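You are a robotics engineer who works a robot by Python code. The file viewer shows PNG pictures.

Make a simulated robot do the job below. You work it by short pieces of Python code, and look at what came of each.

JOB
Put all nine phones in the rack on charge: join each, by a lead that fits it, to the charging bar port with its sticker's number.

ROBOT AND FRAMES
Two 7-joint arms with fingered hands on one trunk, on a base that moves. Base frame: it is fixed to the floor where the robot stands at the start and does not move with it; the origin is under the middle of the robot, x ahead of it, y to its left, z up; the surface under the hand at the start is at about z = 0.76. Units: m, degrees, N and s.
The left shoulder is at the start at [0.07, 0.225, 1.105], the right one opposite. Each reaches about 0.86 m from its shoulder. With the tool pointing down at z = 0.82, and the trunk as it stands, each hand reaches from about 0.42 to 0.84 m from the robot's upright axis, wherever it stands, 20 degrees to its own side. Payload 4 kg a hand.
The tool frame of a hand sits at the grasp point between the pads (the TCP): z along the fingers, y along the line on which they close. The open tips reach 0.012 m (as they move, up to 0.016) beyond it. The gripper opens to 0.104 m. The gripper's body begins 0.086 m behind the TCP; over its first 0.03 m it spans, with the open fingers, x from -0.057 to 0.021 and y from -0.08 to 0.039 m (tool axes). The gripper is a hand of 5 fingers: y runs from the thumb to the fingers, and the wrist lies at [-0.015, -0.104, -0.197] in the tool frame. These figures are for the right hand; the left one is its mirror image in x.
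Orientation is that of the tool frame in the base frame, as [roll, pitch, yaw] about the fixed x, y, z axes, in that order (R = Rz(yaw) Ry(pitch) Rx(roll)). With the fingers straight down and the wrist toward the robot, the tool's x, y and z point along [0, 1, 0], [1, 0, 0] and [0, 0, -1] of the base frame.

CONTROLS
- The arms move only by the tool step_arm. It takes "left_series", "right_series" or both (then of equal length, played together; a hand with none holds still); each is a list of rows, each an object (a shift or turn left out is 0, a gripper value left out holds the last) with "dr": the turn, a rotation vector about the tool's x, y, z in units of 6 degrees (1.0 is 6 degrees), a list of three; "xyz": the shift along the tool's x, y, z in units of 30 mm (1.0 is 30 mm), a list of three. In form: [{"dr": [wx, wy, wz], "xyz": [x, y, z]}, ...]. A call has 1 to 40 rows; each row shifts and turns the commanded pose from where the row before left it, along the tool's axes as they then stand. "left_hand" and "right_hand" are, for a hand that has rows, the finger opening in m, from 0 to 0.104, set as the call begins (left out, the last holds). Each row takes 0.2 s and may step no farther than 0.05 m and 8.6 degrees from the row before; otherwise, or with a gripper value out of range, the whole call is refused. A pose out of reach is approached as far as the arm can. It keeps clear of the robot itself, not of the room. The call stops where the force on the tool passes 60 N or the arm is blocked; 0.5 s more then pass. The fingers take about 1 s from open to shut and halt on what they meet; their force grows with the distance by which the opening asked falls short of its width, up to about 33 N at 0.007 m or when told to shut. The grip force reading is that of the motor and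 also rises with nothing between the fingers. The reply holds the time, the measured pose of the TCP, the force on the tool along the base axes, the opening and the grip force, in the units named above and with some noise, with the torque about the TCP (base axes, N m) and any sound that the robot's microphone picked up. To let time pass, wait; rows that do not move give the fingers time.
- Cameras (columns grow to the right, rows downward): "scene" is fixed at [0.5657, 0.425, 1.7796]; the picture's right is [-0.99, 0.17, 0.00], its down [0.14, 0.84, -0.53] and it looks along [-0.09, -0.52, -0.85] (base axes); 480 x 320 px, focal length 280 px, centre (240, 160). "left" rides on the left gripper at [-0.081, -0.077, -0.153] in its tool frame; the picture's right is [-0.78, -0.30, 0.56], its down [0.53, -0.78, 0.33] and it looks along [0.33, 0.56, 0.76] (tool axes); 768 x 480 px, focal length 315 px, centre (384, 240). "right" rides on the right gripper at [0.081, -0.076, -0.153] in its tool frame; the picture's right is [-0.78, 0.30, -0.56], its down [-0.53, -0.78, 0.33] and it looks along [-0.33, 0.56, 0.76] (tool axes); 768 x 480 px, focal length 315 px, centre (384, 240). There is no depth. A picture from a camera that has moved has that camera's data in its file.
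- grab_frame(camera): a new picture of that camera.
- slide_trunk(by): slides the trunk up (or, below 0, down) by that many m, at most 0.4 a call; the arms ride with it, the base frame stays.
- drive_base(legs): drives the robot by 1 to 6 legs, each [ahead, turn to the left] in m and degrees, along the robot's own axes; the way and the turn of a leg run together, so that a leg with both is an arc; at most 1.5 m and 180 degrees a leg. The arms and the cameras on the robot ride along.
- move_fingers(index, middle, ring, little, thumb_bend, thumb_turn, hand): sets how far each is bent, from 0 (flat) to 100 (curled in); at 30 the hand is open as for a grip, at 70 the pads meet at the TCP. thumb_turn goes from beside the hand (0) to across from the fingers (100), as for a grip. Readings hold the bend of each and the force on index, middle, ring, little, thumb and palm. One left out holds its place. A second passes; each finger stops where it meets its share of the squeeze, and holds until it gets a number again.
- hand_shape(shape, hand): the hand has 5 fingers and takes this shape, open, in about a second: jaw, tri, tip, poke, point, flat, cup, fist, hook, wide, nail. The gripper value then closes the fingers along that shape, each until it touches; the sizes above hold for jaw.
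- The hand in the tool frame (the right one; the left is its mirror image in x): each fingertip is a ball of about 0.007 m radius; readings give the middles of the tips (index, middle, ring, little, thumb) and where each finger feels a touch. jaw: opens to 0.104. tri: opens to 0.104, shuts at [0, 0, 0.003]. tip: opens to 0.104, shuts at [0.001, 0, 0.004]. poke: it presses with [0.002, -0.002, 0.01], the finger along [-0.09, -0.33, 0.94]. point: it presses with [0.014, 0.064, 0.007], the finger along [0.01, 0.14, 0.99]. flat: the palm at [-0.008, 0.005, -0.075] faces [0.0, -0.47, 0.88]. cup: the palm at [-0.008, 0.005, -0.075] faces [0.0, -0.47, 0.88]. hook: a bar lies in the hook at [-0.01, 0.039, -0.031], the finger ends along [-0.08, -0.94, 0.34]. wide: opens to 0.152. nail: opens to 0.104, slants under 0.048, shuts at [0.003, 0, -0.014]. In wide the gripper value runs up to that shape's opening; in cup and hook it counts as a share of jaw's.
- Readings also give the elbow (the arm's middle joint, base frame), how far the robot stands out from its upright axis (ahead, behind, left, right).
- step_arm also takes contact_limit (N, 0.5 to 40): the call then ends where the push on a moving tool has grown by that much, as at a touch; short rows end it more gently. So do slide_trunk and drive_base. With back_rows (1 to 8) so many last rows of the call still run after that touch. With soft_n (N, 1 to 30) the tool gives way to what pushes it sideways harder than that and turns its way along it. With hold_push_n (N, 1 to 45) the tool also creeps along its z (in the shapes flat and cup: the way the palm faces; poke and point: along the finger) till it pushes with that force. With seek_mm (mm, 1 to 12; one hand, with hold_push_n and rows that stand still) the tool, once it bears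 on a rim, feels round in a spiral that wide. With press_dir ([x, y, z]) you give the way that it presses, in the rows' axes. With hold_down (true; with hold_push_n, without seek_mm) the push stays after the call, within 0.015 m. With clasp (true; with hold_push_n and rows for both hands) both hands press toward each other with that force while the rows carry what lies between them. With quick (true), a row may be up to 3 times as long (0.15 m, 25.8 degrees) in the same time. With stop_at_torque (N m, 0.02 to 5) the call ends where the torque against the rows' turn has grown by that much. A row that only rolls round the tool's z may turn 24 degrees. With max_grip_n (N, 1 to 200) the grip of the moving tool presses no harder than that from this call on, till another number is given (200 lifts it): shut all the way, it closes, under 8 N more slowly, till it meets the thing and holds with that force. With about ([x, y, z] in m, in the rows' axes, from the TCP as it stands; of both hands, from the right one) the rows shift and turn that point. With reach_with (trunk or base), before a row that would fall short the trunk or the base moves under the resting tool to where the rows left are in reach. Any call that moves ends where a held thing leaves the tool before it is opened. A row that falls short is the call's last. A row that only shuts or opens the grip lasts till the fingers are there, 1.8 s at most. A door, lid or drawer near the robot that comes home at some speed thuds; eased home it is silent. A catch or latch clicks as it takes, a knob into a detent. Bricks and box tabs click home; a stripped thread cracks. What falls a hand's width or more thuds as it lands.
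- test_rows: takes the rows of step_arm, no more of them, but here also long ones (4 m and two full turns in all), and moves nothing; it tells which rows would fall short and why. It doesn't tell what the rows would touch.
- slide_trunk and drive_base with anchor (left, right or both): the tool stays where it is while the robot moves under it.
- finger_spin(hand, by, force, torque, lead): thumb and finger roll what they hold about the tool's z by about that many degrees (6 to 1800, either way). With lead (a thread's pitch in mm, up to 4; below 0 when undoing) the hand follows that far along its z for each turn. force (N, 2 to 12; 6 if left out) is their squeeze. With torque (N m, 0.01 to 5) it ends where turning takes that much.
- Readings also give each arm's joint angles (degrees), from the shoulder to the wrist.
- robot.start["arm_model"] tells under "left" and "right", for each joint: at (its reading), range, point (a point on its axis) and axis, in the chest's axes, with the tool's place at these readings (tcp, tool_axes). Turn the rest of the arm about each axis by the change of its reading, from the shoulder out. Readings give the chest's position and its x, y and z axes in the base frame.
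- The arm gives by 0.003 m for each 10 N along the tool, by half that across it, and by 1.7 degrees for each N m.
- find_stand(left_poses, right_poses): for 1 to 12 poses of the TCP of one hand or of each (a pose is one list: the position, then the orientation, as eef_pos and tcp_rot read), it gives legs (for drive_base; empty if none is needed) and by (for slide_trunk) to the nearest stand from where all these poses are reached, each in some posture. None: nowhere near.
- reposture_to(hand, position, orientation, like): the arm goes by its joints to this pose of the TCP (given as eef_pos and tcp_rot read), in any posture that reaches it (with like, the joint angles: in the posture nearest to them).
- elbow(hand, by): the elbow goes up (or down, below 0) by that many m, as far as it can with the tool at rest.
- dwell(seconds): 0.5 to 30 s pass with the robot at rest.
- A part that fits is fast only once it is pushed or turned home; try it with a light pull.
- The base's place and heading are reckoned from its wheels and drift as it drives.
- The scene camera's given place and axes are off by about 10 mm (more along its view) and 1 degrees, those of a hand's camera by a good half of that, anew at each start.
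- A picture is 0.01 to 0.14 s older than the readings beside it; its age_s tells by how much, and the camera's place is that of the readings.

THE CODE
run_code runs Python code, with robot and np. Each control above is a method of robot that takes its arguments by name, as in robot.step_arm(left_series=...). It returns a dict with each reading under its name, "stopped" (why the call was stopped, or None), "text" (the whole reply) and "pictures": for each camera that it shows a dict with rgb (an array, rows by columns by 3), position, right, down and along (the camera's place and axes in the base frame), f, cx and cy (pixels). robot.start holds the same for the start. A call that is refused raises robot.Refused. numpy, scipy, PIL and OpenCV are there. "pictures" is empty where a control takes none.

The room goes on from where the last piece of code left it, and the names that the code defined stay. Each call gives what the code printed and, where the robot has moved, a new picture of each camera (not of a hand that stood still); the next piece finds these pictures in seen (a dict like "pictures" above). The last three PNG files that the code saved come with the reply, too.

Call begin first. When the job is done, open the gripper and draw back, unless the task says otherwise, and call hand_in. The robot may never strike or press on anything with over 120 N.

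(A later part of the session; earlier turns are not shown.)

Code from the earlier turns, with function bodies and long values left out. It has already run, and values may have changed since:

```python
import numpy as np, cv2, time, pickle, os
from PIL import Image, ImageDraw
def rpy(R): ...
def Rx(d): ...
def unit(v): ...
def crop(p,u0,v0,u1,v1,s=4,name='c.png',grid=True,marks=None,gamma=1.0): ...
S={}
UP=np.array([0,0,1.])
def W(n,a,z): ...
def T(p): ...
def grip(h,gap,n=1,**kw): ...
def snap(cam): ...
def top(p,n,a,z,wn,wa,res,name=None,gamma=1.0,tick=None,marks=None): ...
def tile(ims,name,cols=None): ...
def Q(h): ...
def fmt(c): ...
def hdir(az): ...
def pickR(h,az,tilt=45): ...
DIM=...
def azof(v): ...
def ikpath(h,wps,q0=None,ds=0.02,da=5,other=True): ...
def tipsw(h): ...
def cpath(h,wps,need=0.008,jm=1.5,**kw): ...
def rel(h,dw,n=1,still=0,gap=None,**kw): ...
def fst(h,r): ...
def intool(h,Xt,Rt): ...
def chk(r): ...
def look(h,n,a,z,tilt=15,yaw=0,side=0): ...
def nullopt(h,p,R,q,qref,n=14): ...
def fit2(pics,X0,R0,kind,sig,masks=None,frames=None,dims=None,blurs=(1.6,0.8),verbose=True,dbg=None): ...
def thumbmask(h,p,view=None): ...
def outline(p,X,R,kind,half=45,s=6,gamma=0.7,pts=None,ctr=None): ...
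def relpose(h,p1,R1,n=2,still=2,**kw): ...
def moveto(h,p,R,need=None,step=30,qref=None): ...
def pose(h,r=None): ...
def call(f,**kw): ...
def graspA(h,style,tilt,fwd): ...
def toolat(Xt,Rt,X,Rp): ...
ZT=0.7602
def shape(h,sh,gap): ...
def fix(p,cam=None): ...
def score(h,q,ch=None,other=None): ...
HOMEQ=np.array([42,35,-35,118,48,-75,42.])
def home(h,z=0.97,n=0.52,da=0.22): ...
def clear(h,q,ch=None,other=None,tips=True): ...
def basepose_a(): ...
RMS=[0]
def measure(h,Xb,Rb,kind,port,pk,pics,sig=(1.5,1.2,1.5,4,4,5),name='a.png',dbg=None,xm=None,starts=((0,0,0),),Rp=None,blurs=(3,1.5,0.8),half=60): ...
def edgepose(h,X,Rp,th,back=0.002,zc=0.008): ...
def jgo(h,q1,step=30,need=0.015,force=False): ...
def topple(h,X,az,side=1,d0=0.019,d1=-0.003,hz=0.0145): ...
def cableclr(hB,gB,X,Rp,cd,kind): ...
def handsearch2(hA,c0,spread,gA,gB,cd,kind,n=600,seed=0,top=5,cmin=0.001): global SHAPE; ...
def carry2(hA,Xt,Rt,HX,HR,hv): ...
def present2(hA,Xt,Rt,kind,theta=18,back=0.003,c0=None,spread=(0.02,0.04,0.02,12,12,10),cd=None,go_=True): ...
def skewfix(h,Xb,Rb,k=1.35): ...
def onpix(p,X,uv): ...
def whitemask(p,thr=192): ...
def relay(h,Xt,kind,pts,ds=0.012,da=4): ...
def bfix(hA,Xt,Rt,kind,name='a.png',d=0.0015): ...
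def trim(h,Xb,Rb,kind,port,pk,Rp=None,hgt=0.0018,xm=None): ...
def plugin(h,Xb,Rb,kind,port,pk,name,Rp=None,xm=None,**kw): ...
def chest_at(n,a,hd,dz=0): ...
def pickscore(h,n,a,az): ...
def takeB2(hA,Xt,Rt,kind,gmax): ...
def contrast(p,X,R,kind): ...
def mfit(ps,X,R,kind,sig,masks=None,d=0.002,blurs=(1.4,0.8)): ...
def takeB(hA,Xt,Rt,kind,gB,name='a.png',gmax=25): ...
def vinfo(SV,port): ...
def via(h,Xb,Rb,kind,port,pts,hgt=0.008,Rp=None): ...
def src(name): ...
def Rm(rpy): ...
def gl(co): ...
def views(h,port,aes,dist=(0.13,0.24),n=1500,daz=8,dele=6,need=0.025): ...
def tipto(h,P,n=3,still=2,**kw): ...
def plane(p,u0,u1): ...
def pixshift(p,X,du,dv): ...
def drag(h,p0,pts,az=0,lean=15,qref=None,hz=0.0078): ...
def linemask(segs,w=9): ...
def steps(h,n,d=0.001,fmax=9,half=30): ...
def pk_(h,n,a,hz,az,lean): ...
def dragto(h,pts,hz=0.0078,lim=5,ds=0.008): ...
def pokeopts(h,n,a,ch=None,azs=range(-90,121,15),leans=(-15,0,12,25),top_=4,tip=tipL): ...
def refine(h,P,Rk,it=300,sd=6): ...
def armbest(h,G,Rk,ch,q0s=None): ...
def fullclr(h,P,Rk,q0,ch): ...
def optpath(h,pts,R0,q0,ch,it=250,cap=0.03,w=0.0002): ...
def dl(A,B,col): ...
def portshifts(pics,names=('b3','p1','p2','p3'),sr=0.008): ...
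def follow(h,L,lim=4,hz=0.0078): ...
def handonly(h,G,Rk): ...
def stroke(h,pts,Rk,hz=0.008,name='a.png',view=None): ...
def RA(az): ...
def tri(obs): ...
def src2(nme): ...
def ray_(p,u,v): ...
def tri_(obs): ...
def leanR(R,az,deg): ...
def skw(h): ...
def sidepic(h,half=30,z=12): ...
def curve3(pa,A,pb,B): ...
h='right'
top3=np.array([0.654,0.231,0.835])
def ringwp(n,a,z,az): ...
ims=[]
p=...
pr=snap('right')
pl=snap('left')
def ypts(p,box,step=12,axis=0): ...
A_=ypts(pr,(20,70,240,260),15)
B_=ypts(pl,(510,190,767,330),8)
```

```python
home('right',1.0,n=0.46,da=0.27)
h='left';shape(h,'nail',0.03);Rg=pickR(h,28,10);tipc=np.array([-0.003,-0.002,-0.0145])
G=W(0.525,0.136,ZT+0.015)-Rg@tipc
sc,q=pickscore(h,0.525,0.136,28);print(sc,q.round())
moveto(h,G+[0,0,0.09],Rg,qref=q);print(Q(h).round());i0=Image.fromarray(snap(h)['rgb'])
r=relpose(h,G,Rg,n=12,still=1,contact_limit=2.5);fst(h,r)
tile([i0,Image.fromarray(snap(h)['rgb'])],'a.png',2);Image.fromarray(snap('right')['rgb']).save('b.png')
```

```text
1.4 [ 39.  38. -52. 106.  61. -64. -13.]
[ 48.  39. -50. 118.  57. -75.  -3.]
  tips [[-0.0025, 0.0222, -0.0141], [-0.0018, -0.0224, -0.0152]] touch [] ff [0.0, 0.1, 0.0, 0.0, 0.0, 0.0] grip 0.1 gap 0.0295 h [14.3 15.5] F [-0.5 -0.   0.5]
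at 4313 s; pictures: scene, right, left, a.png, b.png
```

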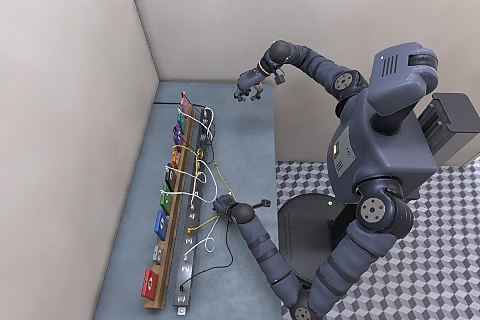

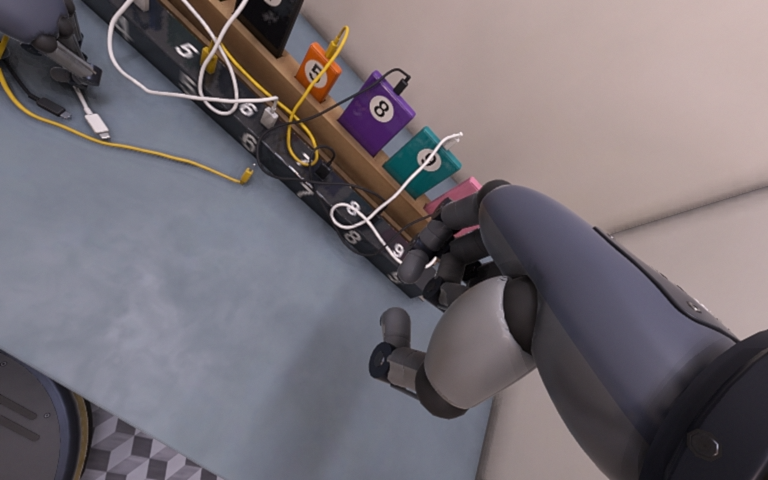

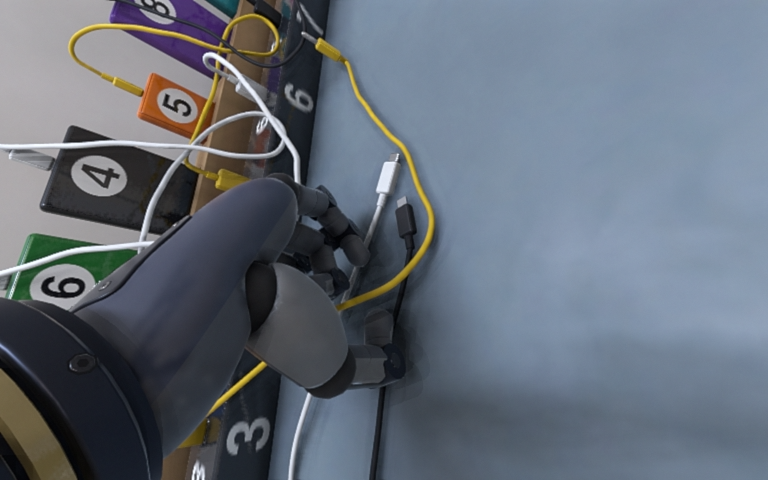

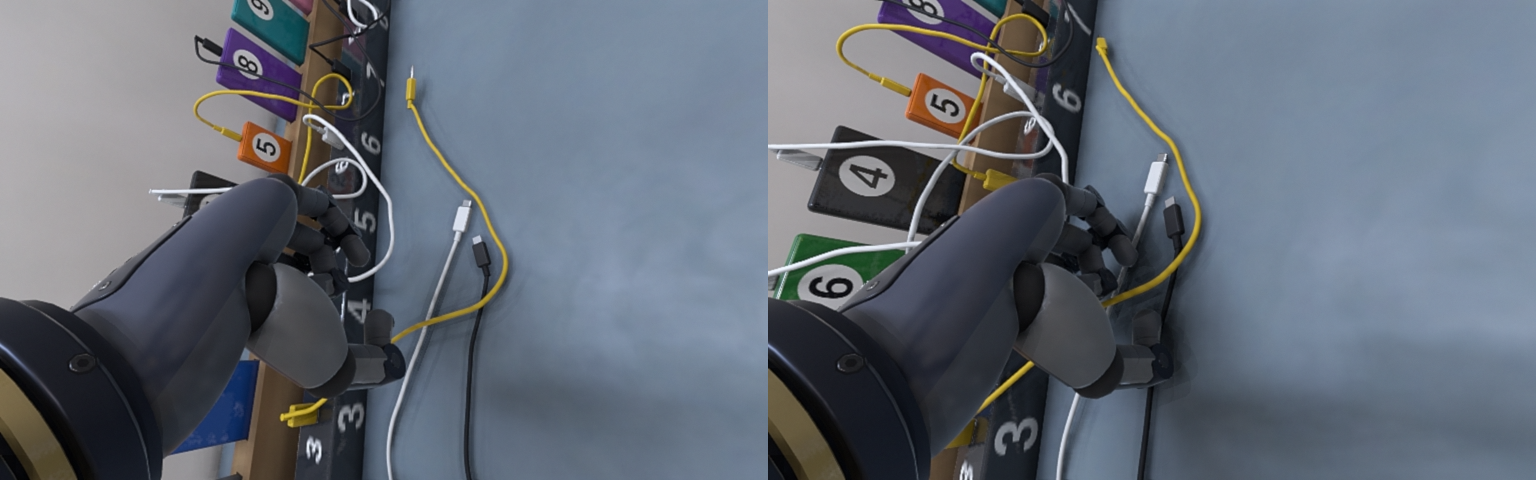

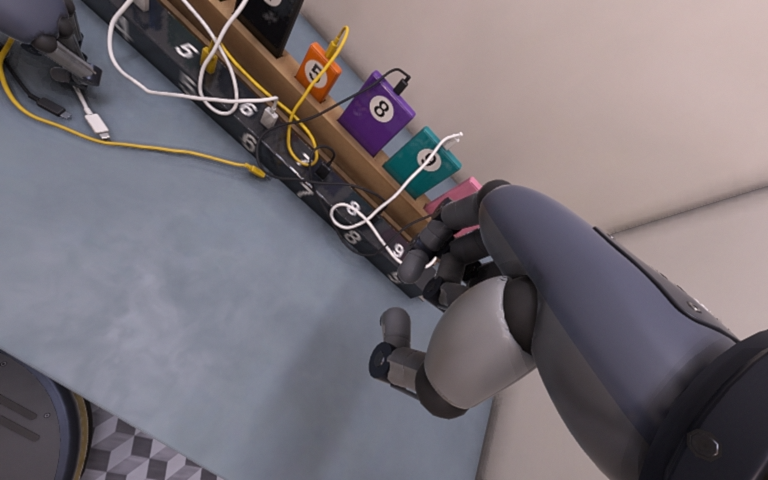

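```python
r=grip(h,0.0,8,max_grip_n=3);fst(h,r);i0=crop(snap(h),290,210,470,380,3,None)
def ringL(n,a,z,az,tilt=10):
    R_=pickR('left',az,tilt);return (W(n,a,z)-R_@np.array([-0.003,-0.002,-0.021]),R_)
wps=[ringL(0.515,0.135,0.83,28),ringL(0.50,0.125,0.90,32),ringL(0.51,0.11,1.02,38)]
qs,m=ikpath(h,wps);print(fmt(m),qs[-1].round())
r=cpath(h,wps[:2],ds=0.006,da=3,still=2,contact_limit=2.5);fst(h,r);i1=crop(snap(h),290,210,470,380,3,None)
if not r['stopped']:
    r=cpath(h,wps[2:],ds=0.006,da=3,still=2,contact_limit=2.5);fst(h,r)
tile([i0,i1],'a.png',2);Image.fromarray(snap('right')['rgb']).save('b.png')
```

```text
tips [[-0.0034, 0.0037, -0.0134], [-0.0014, -0.0077, -0.0131]] touch [] ff [0.0, 0.1, 0.1, 0.0, 0.0, 0.1] grip 2.8 gap 0.0002 h [13.4 13.5] F [-0. -0. -0.] 
{'table': 0.042, 'bar': 0.064, 'rack': 0.128, 'phones': 0.16, 'wall': 0.151, 'body': 0.164, 'other': 0.209, 'jm': 17.352} [ 66.  29. -45. 121.  62. -98.  16.]
  tips [[-0.0034, 0.0037, -0.0134], [-0.0014, -0.0077, -0.0131]] touch [] ff [0.1, 0.1, 0.0, 0.0, 0.0, 0.1] grip 3.1 gap 0.0002 h [131.5 131.6] F [-0.   0.5 -0.1] 
  tips [[-0.0042, 0.0033, -0.0134], [-0.0021, -0.0055, -0.0136]] touch [] ff [0.0, 0.0, 0.1, 0.0, 0.0, 0.0] grip 3.3 gap 0.0002 h [231.8 232.3] F [-0.3  0.6 -0.9] stopped in row 19 (left hand): the force on the tool changed by as much as was asked; the commanded pose now lies on the row's line, as far along as the tool got
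at 4333 s; pictures: scene, left, a.png, b.png
```

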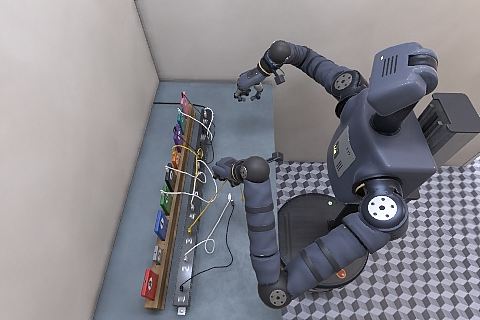

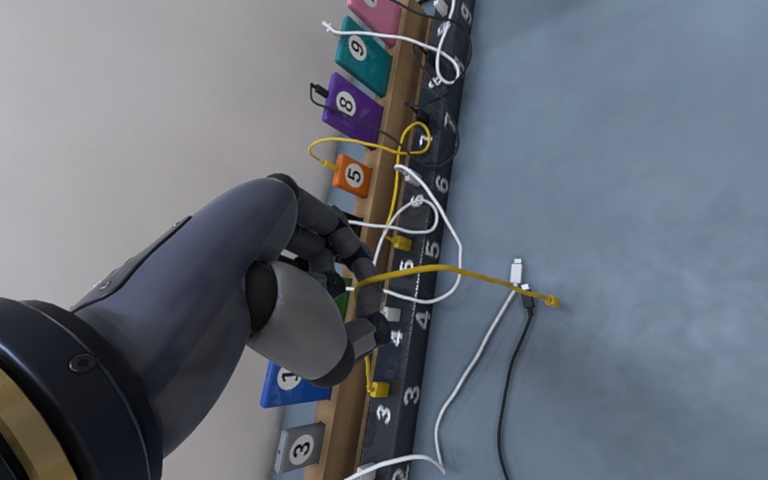

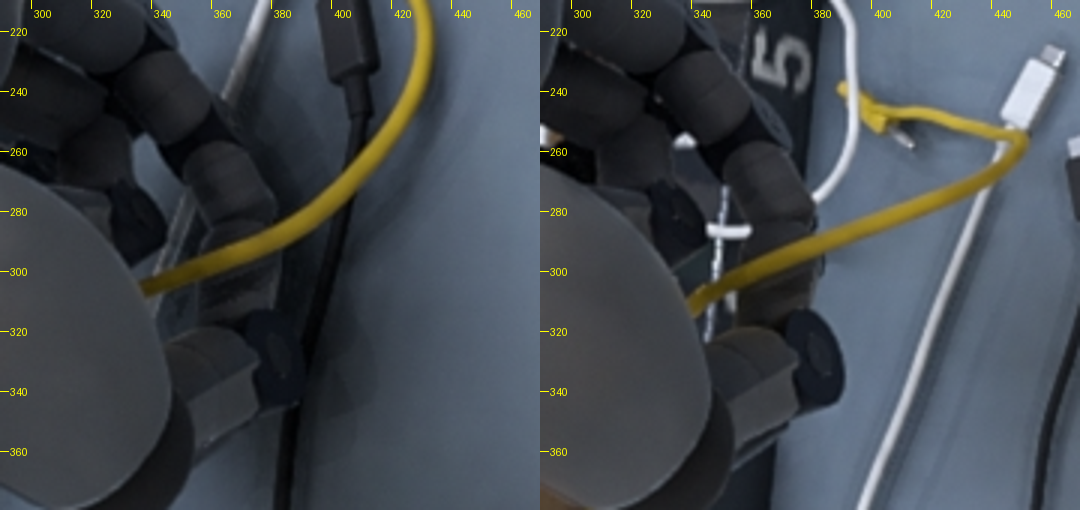

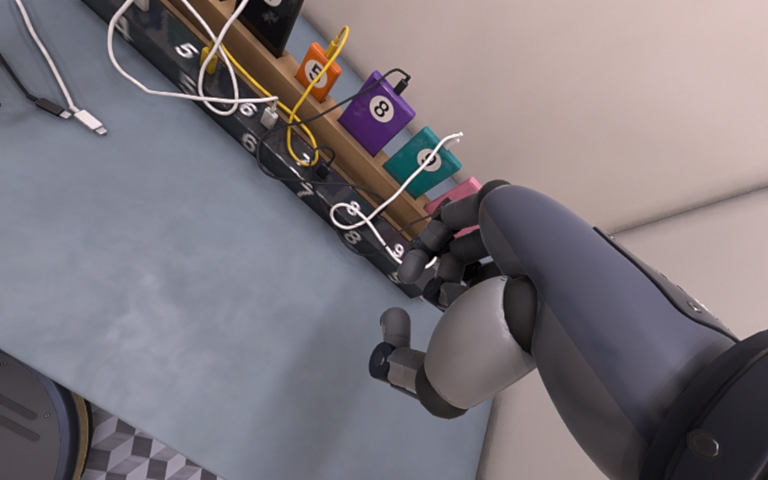

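```python
r=call(robot.dwell,seconds=1.0);print(T(r['left_mean force']).round(2),T(tipsw('left').mean(0)))
if np.linalg.norm(r['left_mean force'])>0.6:
    r=rel('left',W(0.003,0.002,-0.004),2,3);print(T(r['left_mean force']).round(2))
def shakeR(az,dip=0):
    z=hdir(az)*np.cos(np.radians(dip))-UP*np.sin(np.radians(dip));x=unit(UP-z*(UP@z));return np.stack([x,np.cross(z,x),z],1)
for az in(60,75,90):
  for zz in(0.84,0.87):
    R_=shakeR(az);G=W(0.48,0.09,zz)+R_[:,2]*0.0143;qs=nullopt('right',G,R_,np.array(HOMEQ,float),np.array(HOMEQ,float))
    if qs: print(az,zz,qs[0].round(),round(score('right',qs[0],other=Q('left')),2),fmt(clear('right',qs[0],other=Q('left'))))
```

```text
[ 0.37  0.61 -0.67] [0.5093 0.1142 0.9923]
[ 0.35 -0.14 -0.35]
60 0.84 [-20.  -4. -28. 115. -19.  -9.  96.] -0.06 {'table': 0.02, 'bar': 0.13, 'rack': 0.194, 'phones': 0.227, 'wall': 0.366, 'body': -0.003, 'other': 0.135, 'soft': 0.059}
60 0.87 [-19.  -5. -29. 120. -15. -15.  91.] -0.41 {'table': 0.05, 'bar': 0.142, 'rack': 0.199, 'phones': 0.227, 'wall': 0.368, 'body': -0.02, 'other': 0.107, 'soft': 0.059}
75 0.84 [ -6.  15. -36. 115.  -3. -11. 102.] 0.84 {'table': 0.015, 'bar': 0.122, 'rack': 0.186, 'phones': 0.219, 'wall': 0.276, 'body': 0.042, 'other': 0.133, 'soft': 0.051}
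75 0.87 [ -5.  16. -37. 119.  -3. -16. 102.] 0.73 {'table': 0.045, 'bar': 0.135, 'rack': 0.191, 'phones': 0.219, 'wall': 0.274, 'body': 0.036, 'other': 0.105, 'soft': 0.051}
90 0.84 [  9.  29. -47. 111.  57.  -5.  60.] 1.4 {'table': 0.014, 'bar': 0.114, 'rack': 0.177, 'phones': 0.209, 'wall': 0.206, 'body': 0.106, 'other': 0.132, 'soft': 0.041}
90 0.87 [  0.  18. -32. 115.  63. -21.  45.] 1.28 {'table': 0.033, 'bar': 0.12, 'rack': 0.182, 'phones': 0.209, 'wall': 0.259, 'body': 0.078, 'other': 0.103, 'soft': 0.041}
at 4337 s; pictures: scene, left
```

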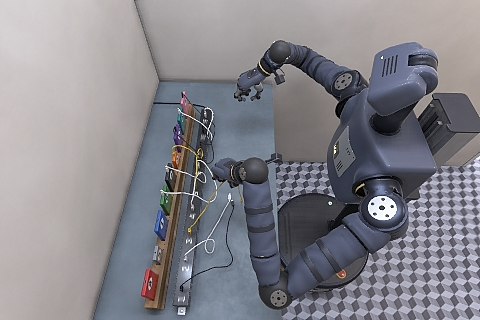

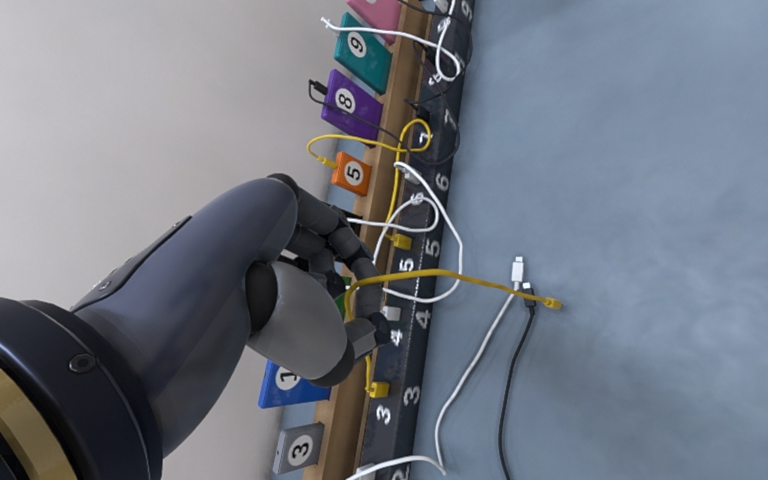

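```python
kind='J';print(DIM['J']);shape('right','nail',0.026)
R_=shakeR(90,5);moveto('right',W(0.475,-0.02,0.875),R_,qref=np.array([0,18,-32,115,63,-21,45.]));print(Q('right').round(),fmt(clear('right',Q('right'),other=Q('left'))))
pr=snap('right');pl=snap('left')
tile([Image.fromarray(pr['rgb']),Image.fromarray(pl['rgb'])],'a.png',2)
```

```text
[0.022, 0.0076, 0.0076, 0.014, 0.0035, 0.0035]
[-10.  23.  -7. 121.  84. -40.  29.] {'table': 0.056, 'bar': 0.129, 'rack': 0.19, 'phones': 0.215, 'wall': 0.226, 'body': 0.134, 'other': 0.162, 'soft': 0.047}
at 4344 s; pictures: scene, right, a.png
```

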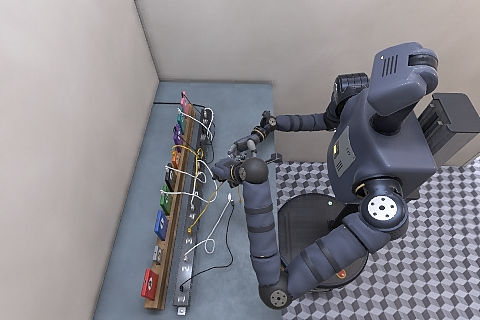

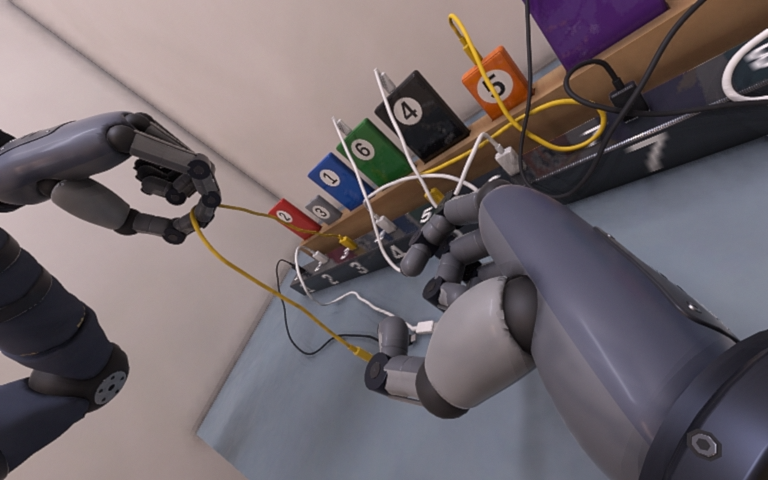

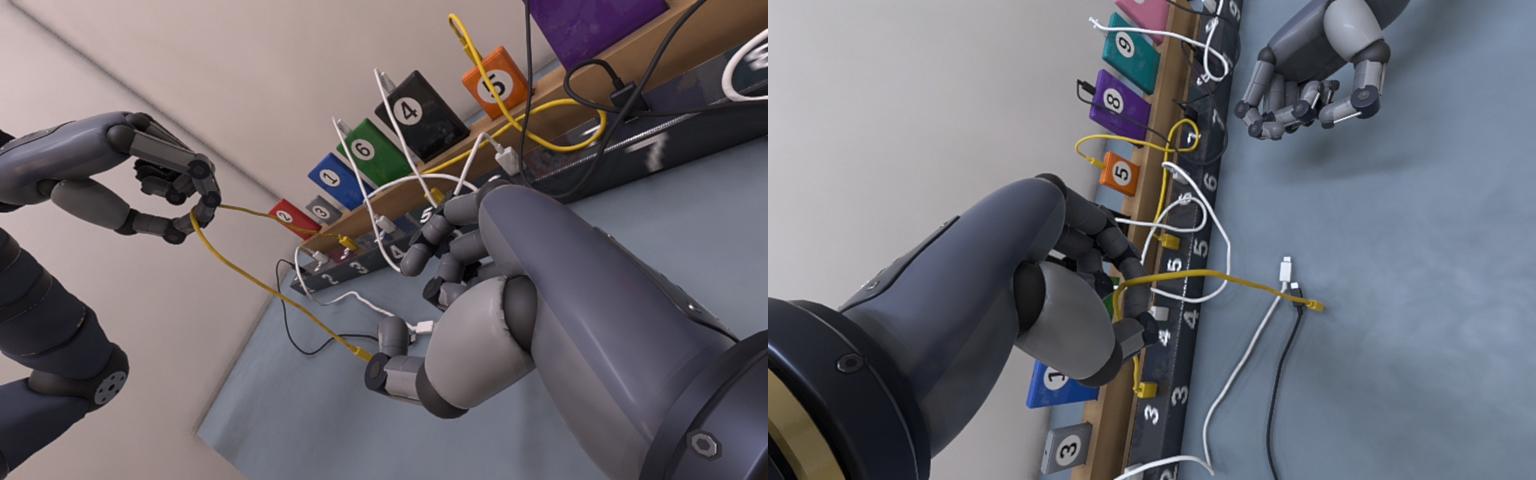

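```python
tile([crop(pr,330,325,400,385,10,None),crop(pl,515,275,585,335,10,None)],'a.png',2)
print(T(tri_([(pr,363,354),(pl,549,305)])).round(4))
```

```text
[0.4755 0.1033 0.8022]
at 4344 s; pictures: a.png
```

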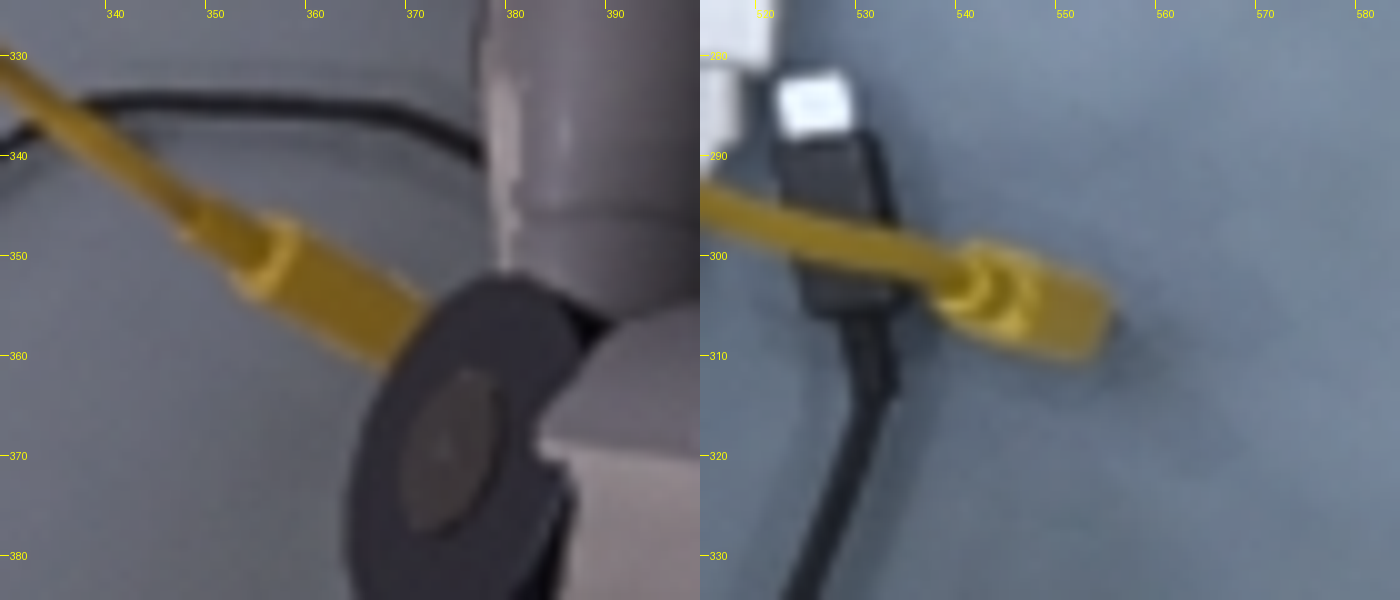

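```python
P0=T(tipsw('left').mean(0))+[0,0,0.006];print(P0,np.linalg.norm(P0-top3))
for ring in[(0.545,0.20,1.045),(0.55,0.17,1.042)]:
    print('L1',np.linalg.norm(np.array(ring)-top3));qs,m=ikpath('left',[ringL(*ring,25)]);print(fmt(m),qs[-1].round());ql=qs[-1]
    for az in(70,80,90,100):
        R_=shakeR(az,3);G=W(ring[0]-0.035,ring[1]-0.008,ring[2]-0.19)+R_[:,2]*0.0143;qs=nullopt('right',G,R_,Q('right'),Q('right'))
        if qs: print(' ',az,qs[0].round(),round(score('right',qs[0],other=ql),2),fmt(clear('right',qs[0],other=ql)))
```

```text
[0.5115 0.1157 0.9945] 0.2429592489405155
L1 0.2386252291774698
{'table': 0.175, 'bar': 0.233, 'rack': 0.244, 'phones': 0.204, 'wall': 0.146, 'body': 0.18, 'other': 0.178, 'jm': 21.461} [ 66.  40. -36. 111.  80. -93. -11.]
  70 [ 14.   9. -59. 104. 134.  34. -31.] 0.79 {'table': 0.03, 'bar': 0.105, 'rack': 0.162, 'phones': 0.192, 'wall': 0.319, 'body': 0.039, 'other': 0.162, 'soft': 0.024}
  80 [ 22.  15. -63. 104. 144.  26. -30.] 0.92 {'table': 0.025, 'bar': 0.1, 'rack': 0.155, 'phones': 0.185, 'wall': 0.284, 'body': 0.075, 'other': 0.161, 'soft': 0.017}
  90 [  8.   3. -38. 102.  44. -22.  54.] 0.82 {'table': 0.018, 'bar': 0.089, 'rack': 0.15, 'phones': 0.179, 'wall': 0.346, 'body': 0.041, 'other': 0.16, 'soft': 0.012}
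  100 [ 10.   2. -33.  97.  68. -33.  31.] 0.93 {'table': 0.015, 'bar': 0.076, 'rack': 0.14, 'phones': 0.17, 'wall': 0.353, 'body': 0.047, 'other': 0.158, 'soft': 0.002}
L1 0.23955375179696106
{'table': 0.176, 'bar': 0.233, 'rack': 0.243, 'phones': 0.201, 'wall': 0.166, 'body': 0.182, 'other': 0.177, 'jm': 21.523} [ 67.  36. -38. 110.  76. -93.  -9.]
  70 [ 15.  14. -58. 107. 135.  32. -30.] 1.01 {'table': 0.028, 'bar': 0.1, 'rack': 0.156, 'phones': 0.187, 'wall': 0.291, 'body': 0.051, 'other': 0.162, 'soft': 0.019}
  80 [ 23.  20. -63. 106. 143.  24. -27.] 0.94 {'table': 0.027, 'bar': 0.094, 'rack': 0.15, 'phones': 0.18, 'wall': 0.255, 'body': 0.09, 'other': 0.161, 'soft': 0.012}
  90 [  8.   8. -38. 103.  50. -21.  52.] 1.18 {'table': 0.016, 'bar': 0.083, 'rack': 0.144, 'phones': 0.174, 'wall': 0.318, 'body': 0.059, 'other': 0.16, 'soft': 0.006}
  100 [ 10.   5. -31.  99.  73. -35.  28.] 1.21 {'table': 0.013, 'bar': 0.071, 'rack': 0.135, 'phones': 0.165, 'wall': 0.335, 'body': 0.06, 'other': 0.158, 'soft': -0.003}
at 4344 s; pictures: none, as the robot has not moved
```

```python
r=cpath('left',[ringL(0.53,0.15,1.022,32),ringL(0.546,0.19,1.046,25)],ds=0.005,da=2,still=3,contact_limit=2.5);fst('left',r)
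RS=shakeR(88,2)
wps=[(W(0.505,0.12,0.862),RS)];qs,m=ikpath('right',wps);print(fmt(m),qs[-1].round())
r=chk(cpath('right',wps,ds=0.012,da=3,still=3));print(Q('right').round())
call(robot.dwell,seconds=2)
pr=snap('right');pl=snap('left')
tile([Image.fromarray(pr['rgb']),Image.fromarray(pl['rgb'])],'a.png',2)
```

```text
tips [[-0.0042, 0.0033, -0.0134], [-0.0021, -0.0055, -0.0136]] touch [] ff [0.1, 0.0, 0.1, 0.0, 0.1, 0.0] grip 3.2 gap 0.0002 h [278.5 279.1] F [ 0.5  0.3 -0.1] 
{'table': 0.029, 'bar': 0.098, 'rack': 0.158, 'phones': 0.186, 'wall': 0.238, 'body': 0.038, 'other': 0.178, 'jm': 23.471} [ -2.   4. -22. 111.  60. -33.  35.]
[  1.  10. -28. 111.  58. -27.  42.]
at 4355 s; pictures: scene, right, left, a.png
```

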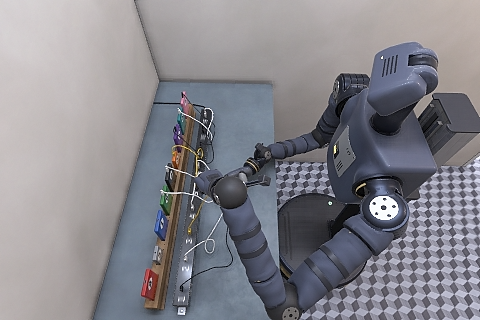

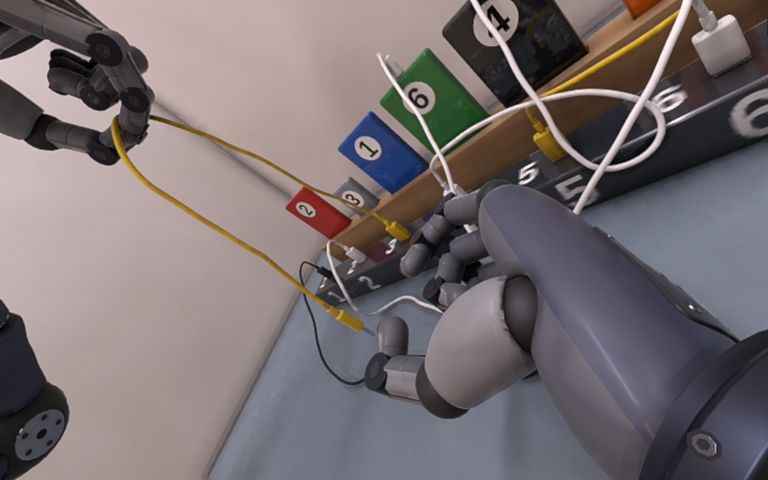

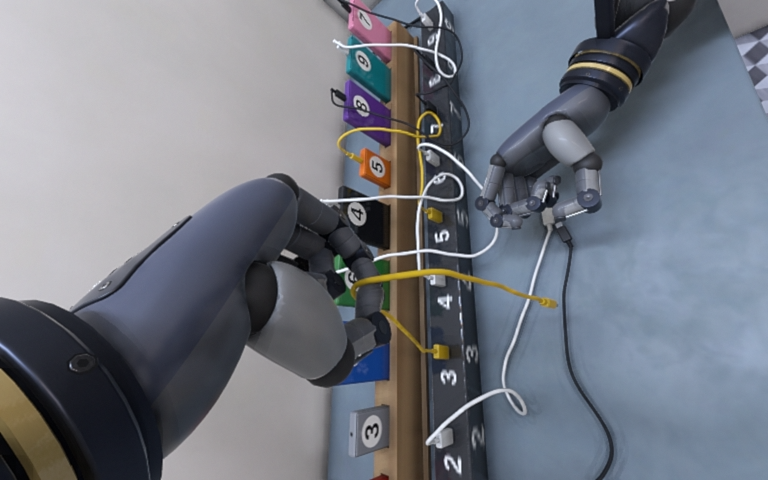

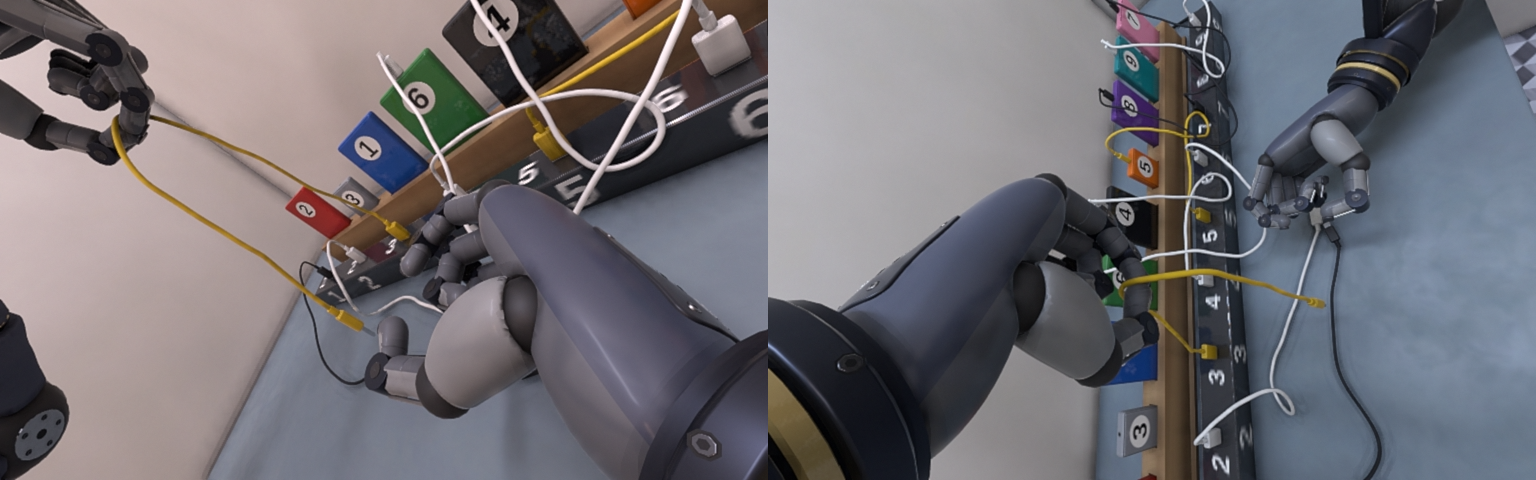

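```python
X=tri_([(pr,350,320),(pl,548,302)]);print(T(X))
def hangR(az):
    x=-UP;z=-hdir(az);return np.stack([x,np.cross(z,x),z],1)
out=[]
for ro in(0,30,60):
    x,r_=fit2([pr,pl],X,hangR(88)@Rx(ro),kind,(2,2,2,15,6,6),blurs=(1.4,0.8));out.append((RMS[0],x,r_))
_,X,R=min(out,key=lambda o:o[0]);print(T(X),T(R[:,0]).round(2),azof(-R[:,2]))
tile([outline(fix(q),X,R,kind,36,10) for q in(pr,pl)],'a.png',2)
print(src2('pickpose'))
```

```text
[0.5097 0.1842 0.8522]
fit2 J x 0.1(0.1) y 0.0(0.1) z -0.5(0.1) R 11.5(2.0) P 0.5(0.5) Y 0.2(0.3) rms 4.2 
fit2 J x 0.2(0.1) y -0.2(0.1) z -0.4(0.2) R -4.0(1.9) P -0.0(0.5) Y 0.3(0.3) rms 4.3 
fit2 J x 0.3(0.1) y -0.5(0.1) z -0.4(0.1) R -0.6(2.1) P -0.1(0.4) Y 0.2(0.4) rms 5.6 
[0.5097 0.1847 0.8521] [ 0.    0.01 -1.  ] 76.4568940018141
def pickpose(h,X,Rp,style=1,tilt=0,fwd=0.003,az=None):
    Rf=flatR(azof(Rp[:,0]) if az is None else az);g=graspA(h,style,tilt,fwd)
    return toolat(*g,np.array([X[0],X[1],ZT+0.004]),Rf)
at 4355 s; pictures: a.png
```

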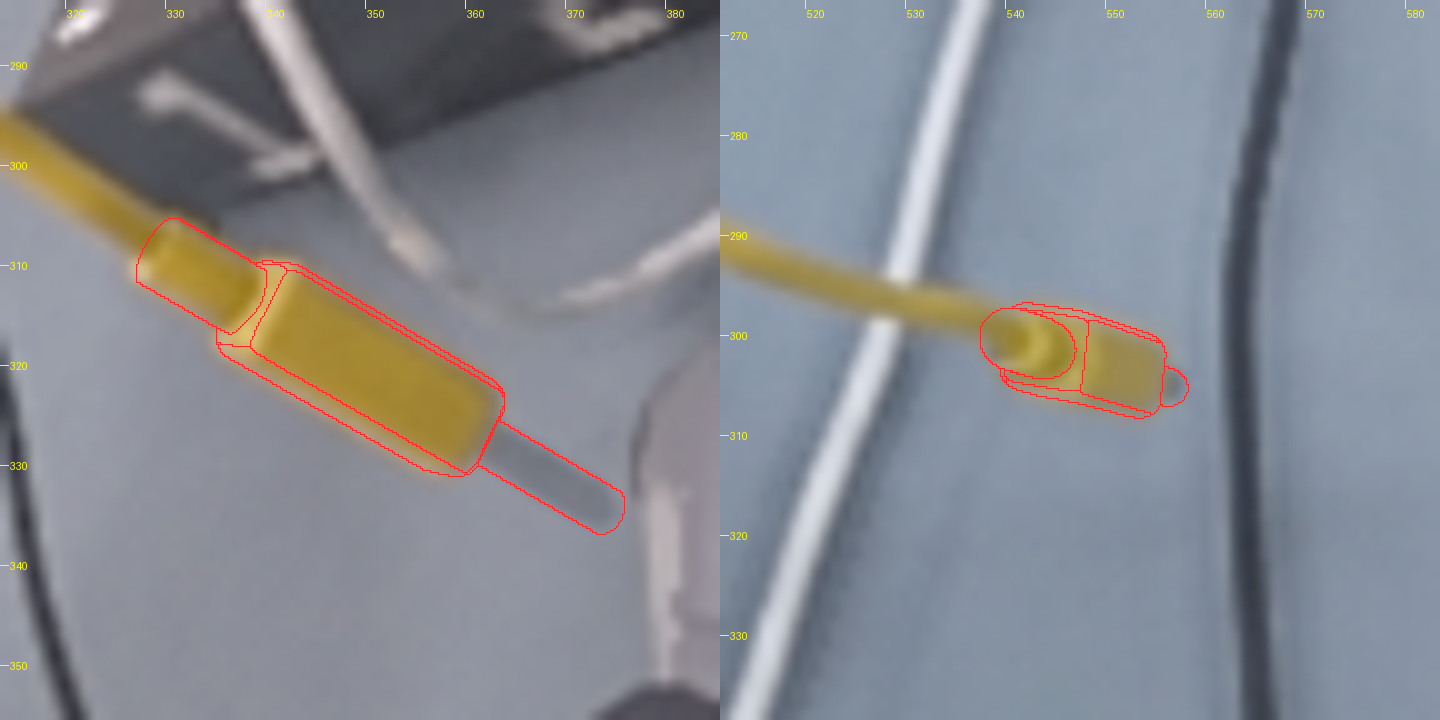

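```python
h='right';gXt=np.array([0.0058,-0.0010,-0.0125]);gRt=graspA('right',1,0,0.003)[1]
Rj=hangR(80);G,Rg=toolat(gXt,gRt,X,Rj)
wps=[(G-Rg[:,2]*0.02,Rg)];qs,m=ikpath(h,wps+[(G,Rg)]);print(fmt(m),qs[-1].round())
r=chk(cpath(h,wps,ds=0.008,da=2,still=3));pr=snap('right');pl=snap('left')
X,R=fit2([pr,pl],X,R,kind,(2,2,2,10,4,4),masks=[thumbmask(h,pr),None],blurs=(1.4,0.8));print(T(X),azof(-R[:,2]))
ims=[outline(fix(q),X,R,kind,40,6,pts=tipsw('right')) for q in(pr,pl)]
G,Rg=toolat(gXt,gRt,X,Rj);r=chk(relpose(h,G,Rg,n=5,still=3));fst(h,r);pr=snap('right');pl=snap('left')
X2,R2_=fit2([pr,pl],X,R,kind,(2,2,2,10,4,4),masks=[thumbmask(h,pr),None],blurs=(1.4,0.8))
tp,tR=pose(h);print('in tool',tR.T@(X2-tp))
tile(ims+[outline(fix(q),X2,R2_,kind,40,6,pts=tipsw('right')) for q in(pr,pl)],'a.png',4)
```

```text
{'table': 0.013, 'bar': 0.094, 'rack': 0.153, 'phones': 0.185, 'wall': 0.335, 'body': 0.011, 'other': 0.173, 'jm': 15.519} [ -4.  -7. -30. 102.  42. -19.  41.]
fit2 J x -1.0(0.1) y -0.1(0.1) z -0.0(0.1) R 0.7(0.8) P 1.2(0.4) Y 0.9(0.2) rms 6.5 
[0.5096 0.1848 0.8531] 75.77222125666722
  tips [[0.0023, 0.0207, -0.0139], [0.0023, -0.0212, -0.0148]] touch [] ff [0.1, 0.1, 0.0, 0.0, 0.1, 0.0] grip 0.0 gap 0.0266 h [89.9 89.9] F [ 0.1 -0.1  0.3] 
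fit2 J x 0.2(0.1) y 0.3(0.1) z -0.2(0.1) R -3.1(1.2) P 0.7(0.3) Y 0.3(0.2) rms 6.6 
in tool [ 0.0051 -0.0009 -0.0123]
at 4359 s; pictures: scene, right, a.png
```

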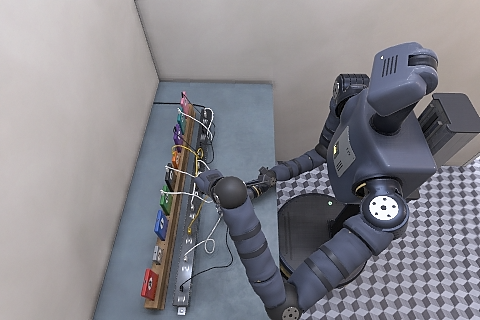

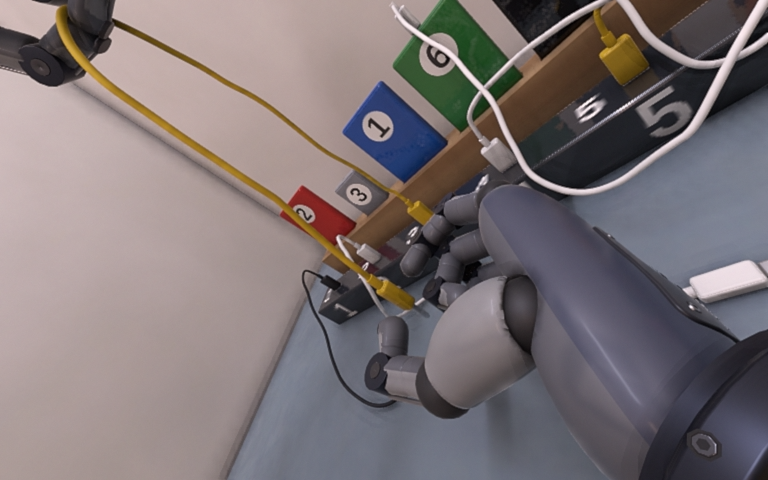

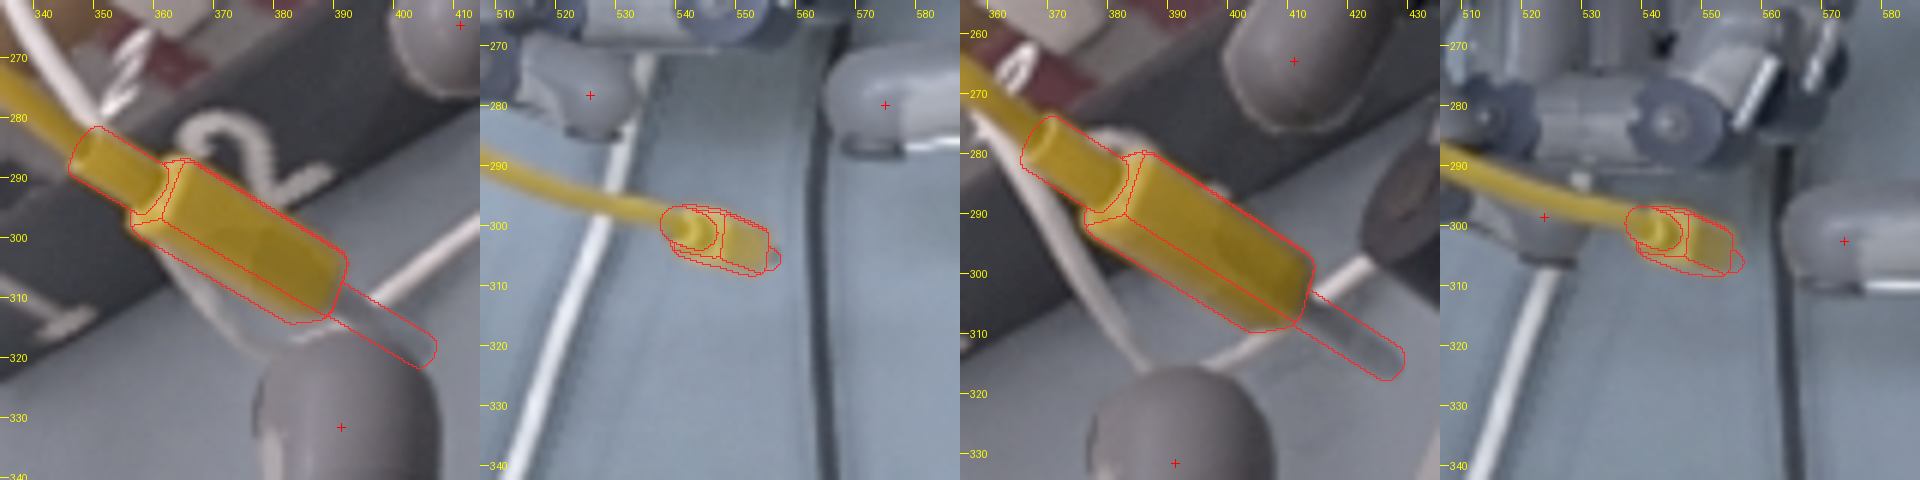

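```python
chk(rel(h,Rg[:,2]*0.0013+UP*-0.0005,1,2))
grip(h,0.014,4);r=grip(h,0.0,7,max_grip_n=5);fst(h,r)
tp,tR=pose(h);Xt,Rt=tR.T@(X2-tp),gRt.copy();f=np.array(S[h+'_fingertips']);Xt[1]=(f[0,1]+f[4,1])/2+0.0003
pr=snap('right');pl=snap('left');X,R=intool(h,Xt,Rt)
X,R=fit2([pr,pl],X,R,kind,(1,1,1,8,6,6),masks=[thumbmask(h,pr),None],blurs=(1.4,0.8));Xt,Rt=tR.T@(X-tp),tR.T@R;print(Xt,rpy(gRt.T@Rt).round(1))
tile([outline(fix(q),X,R,kind,40,9,pts=tipsw('right')) for q in(pr,pl)],'a.png',2)
```

```text
tips [[0.0042, 0.0029, -0.0134], [0.0027, -0.0078, -0.0149]] touch [] ff [0.0, 0.0, 0.0, 0.0, 0.0, 0.0] grip 5.1 gap 0.0 h [91.  89.5] F [-0.1 -0.  -0. ] 
fit2 J x -0.3(0.1) y 0.3(0.1) z -2.6(0.2) R -22.4(1.5) P 6.2(0.8) Y -1.8(0.7) rms 9.6 
[ 0.0062 -0.0018 -0.0108] [-22.6   5.7  -3. ]
at 4365 s; pictures: scene, right, a.png
```

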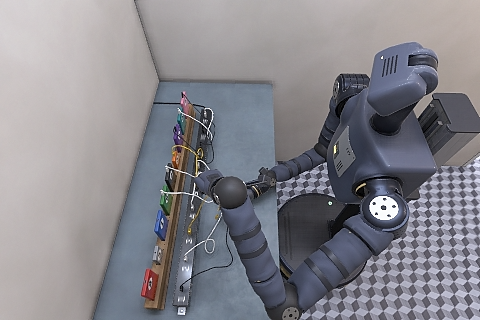

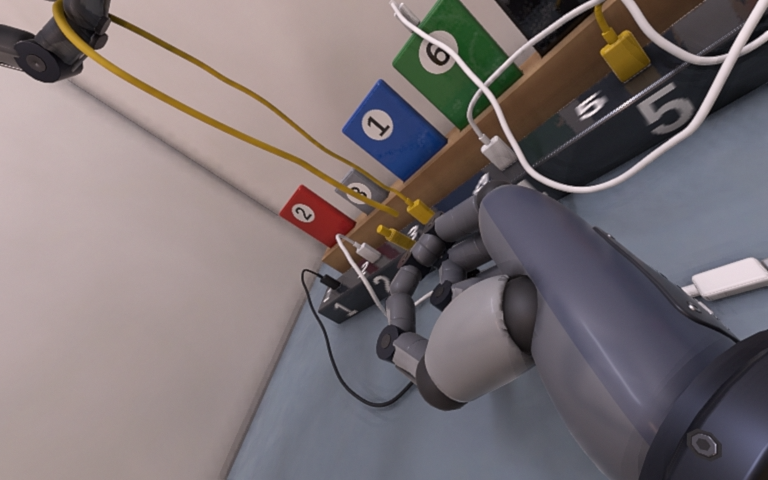

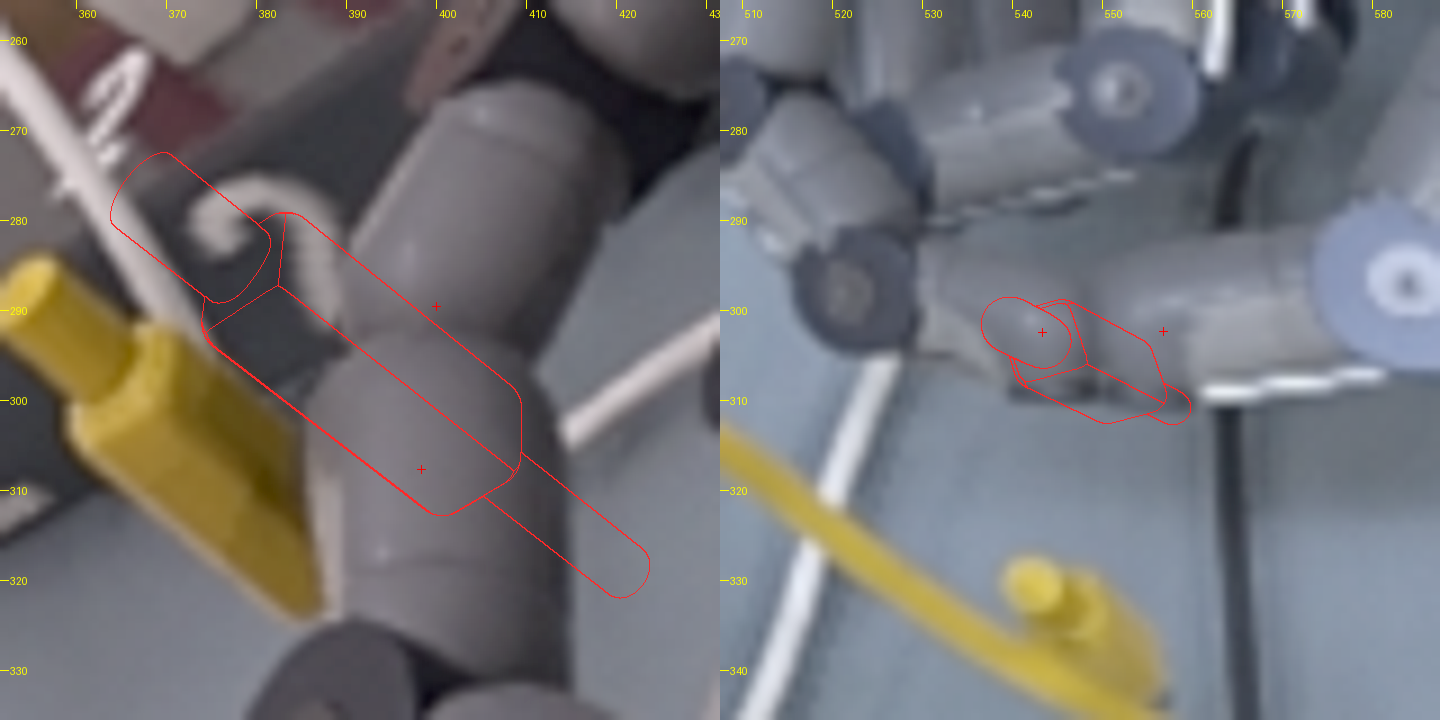

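```python
chk(rel(h,-Rg[:,2]*0.025,4,0));grip(h,0.024,4,max_grip_n=200)
ims=[]
for k in range(4):
    call(robot.dwell,seconds=1.0);ims.append(Image.fromarray(snap('right')['rgb']).crop((300,220,460,380)).resize((480,480),Image.LANCZOS))
tile(ims,'a.png',4)
```

```text
at 4376 s; pictures: scene, right, a.png
```

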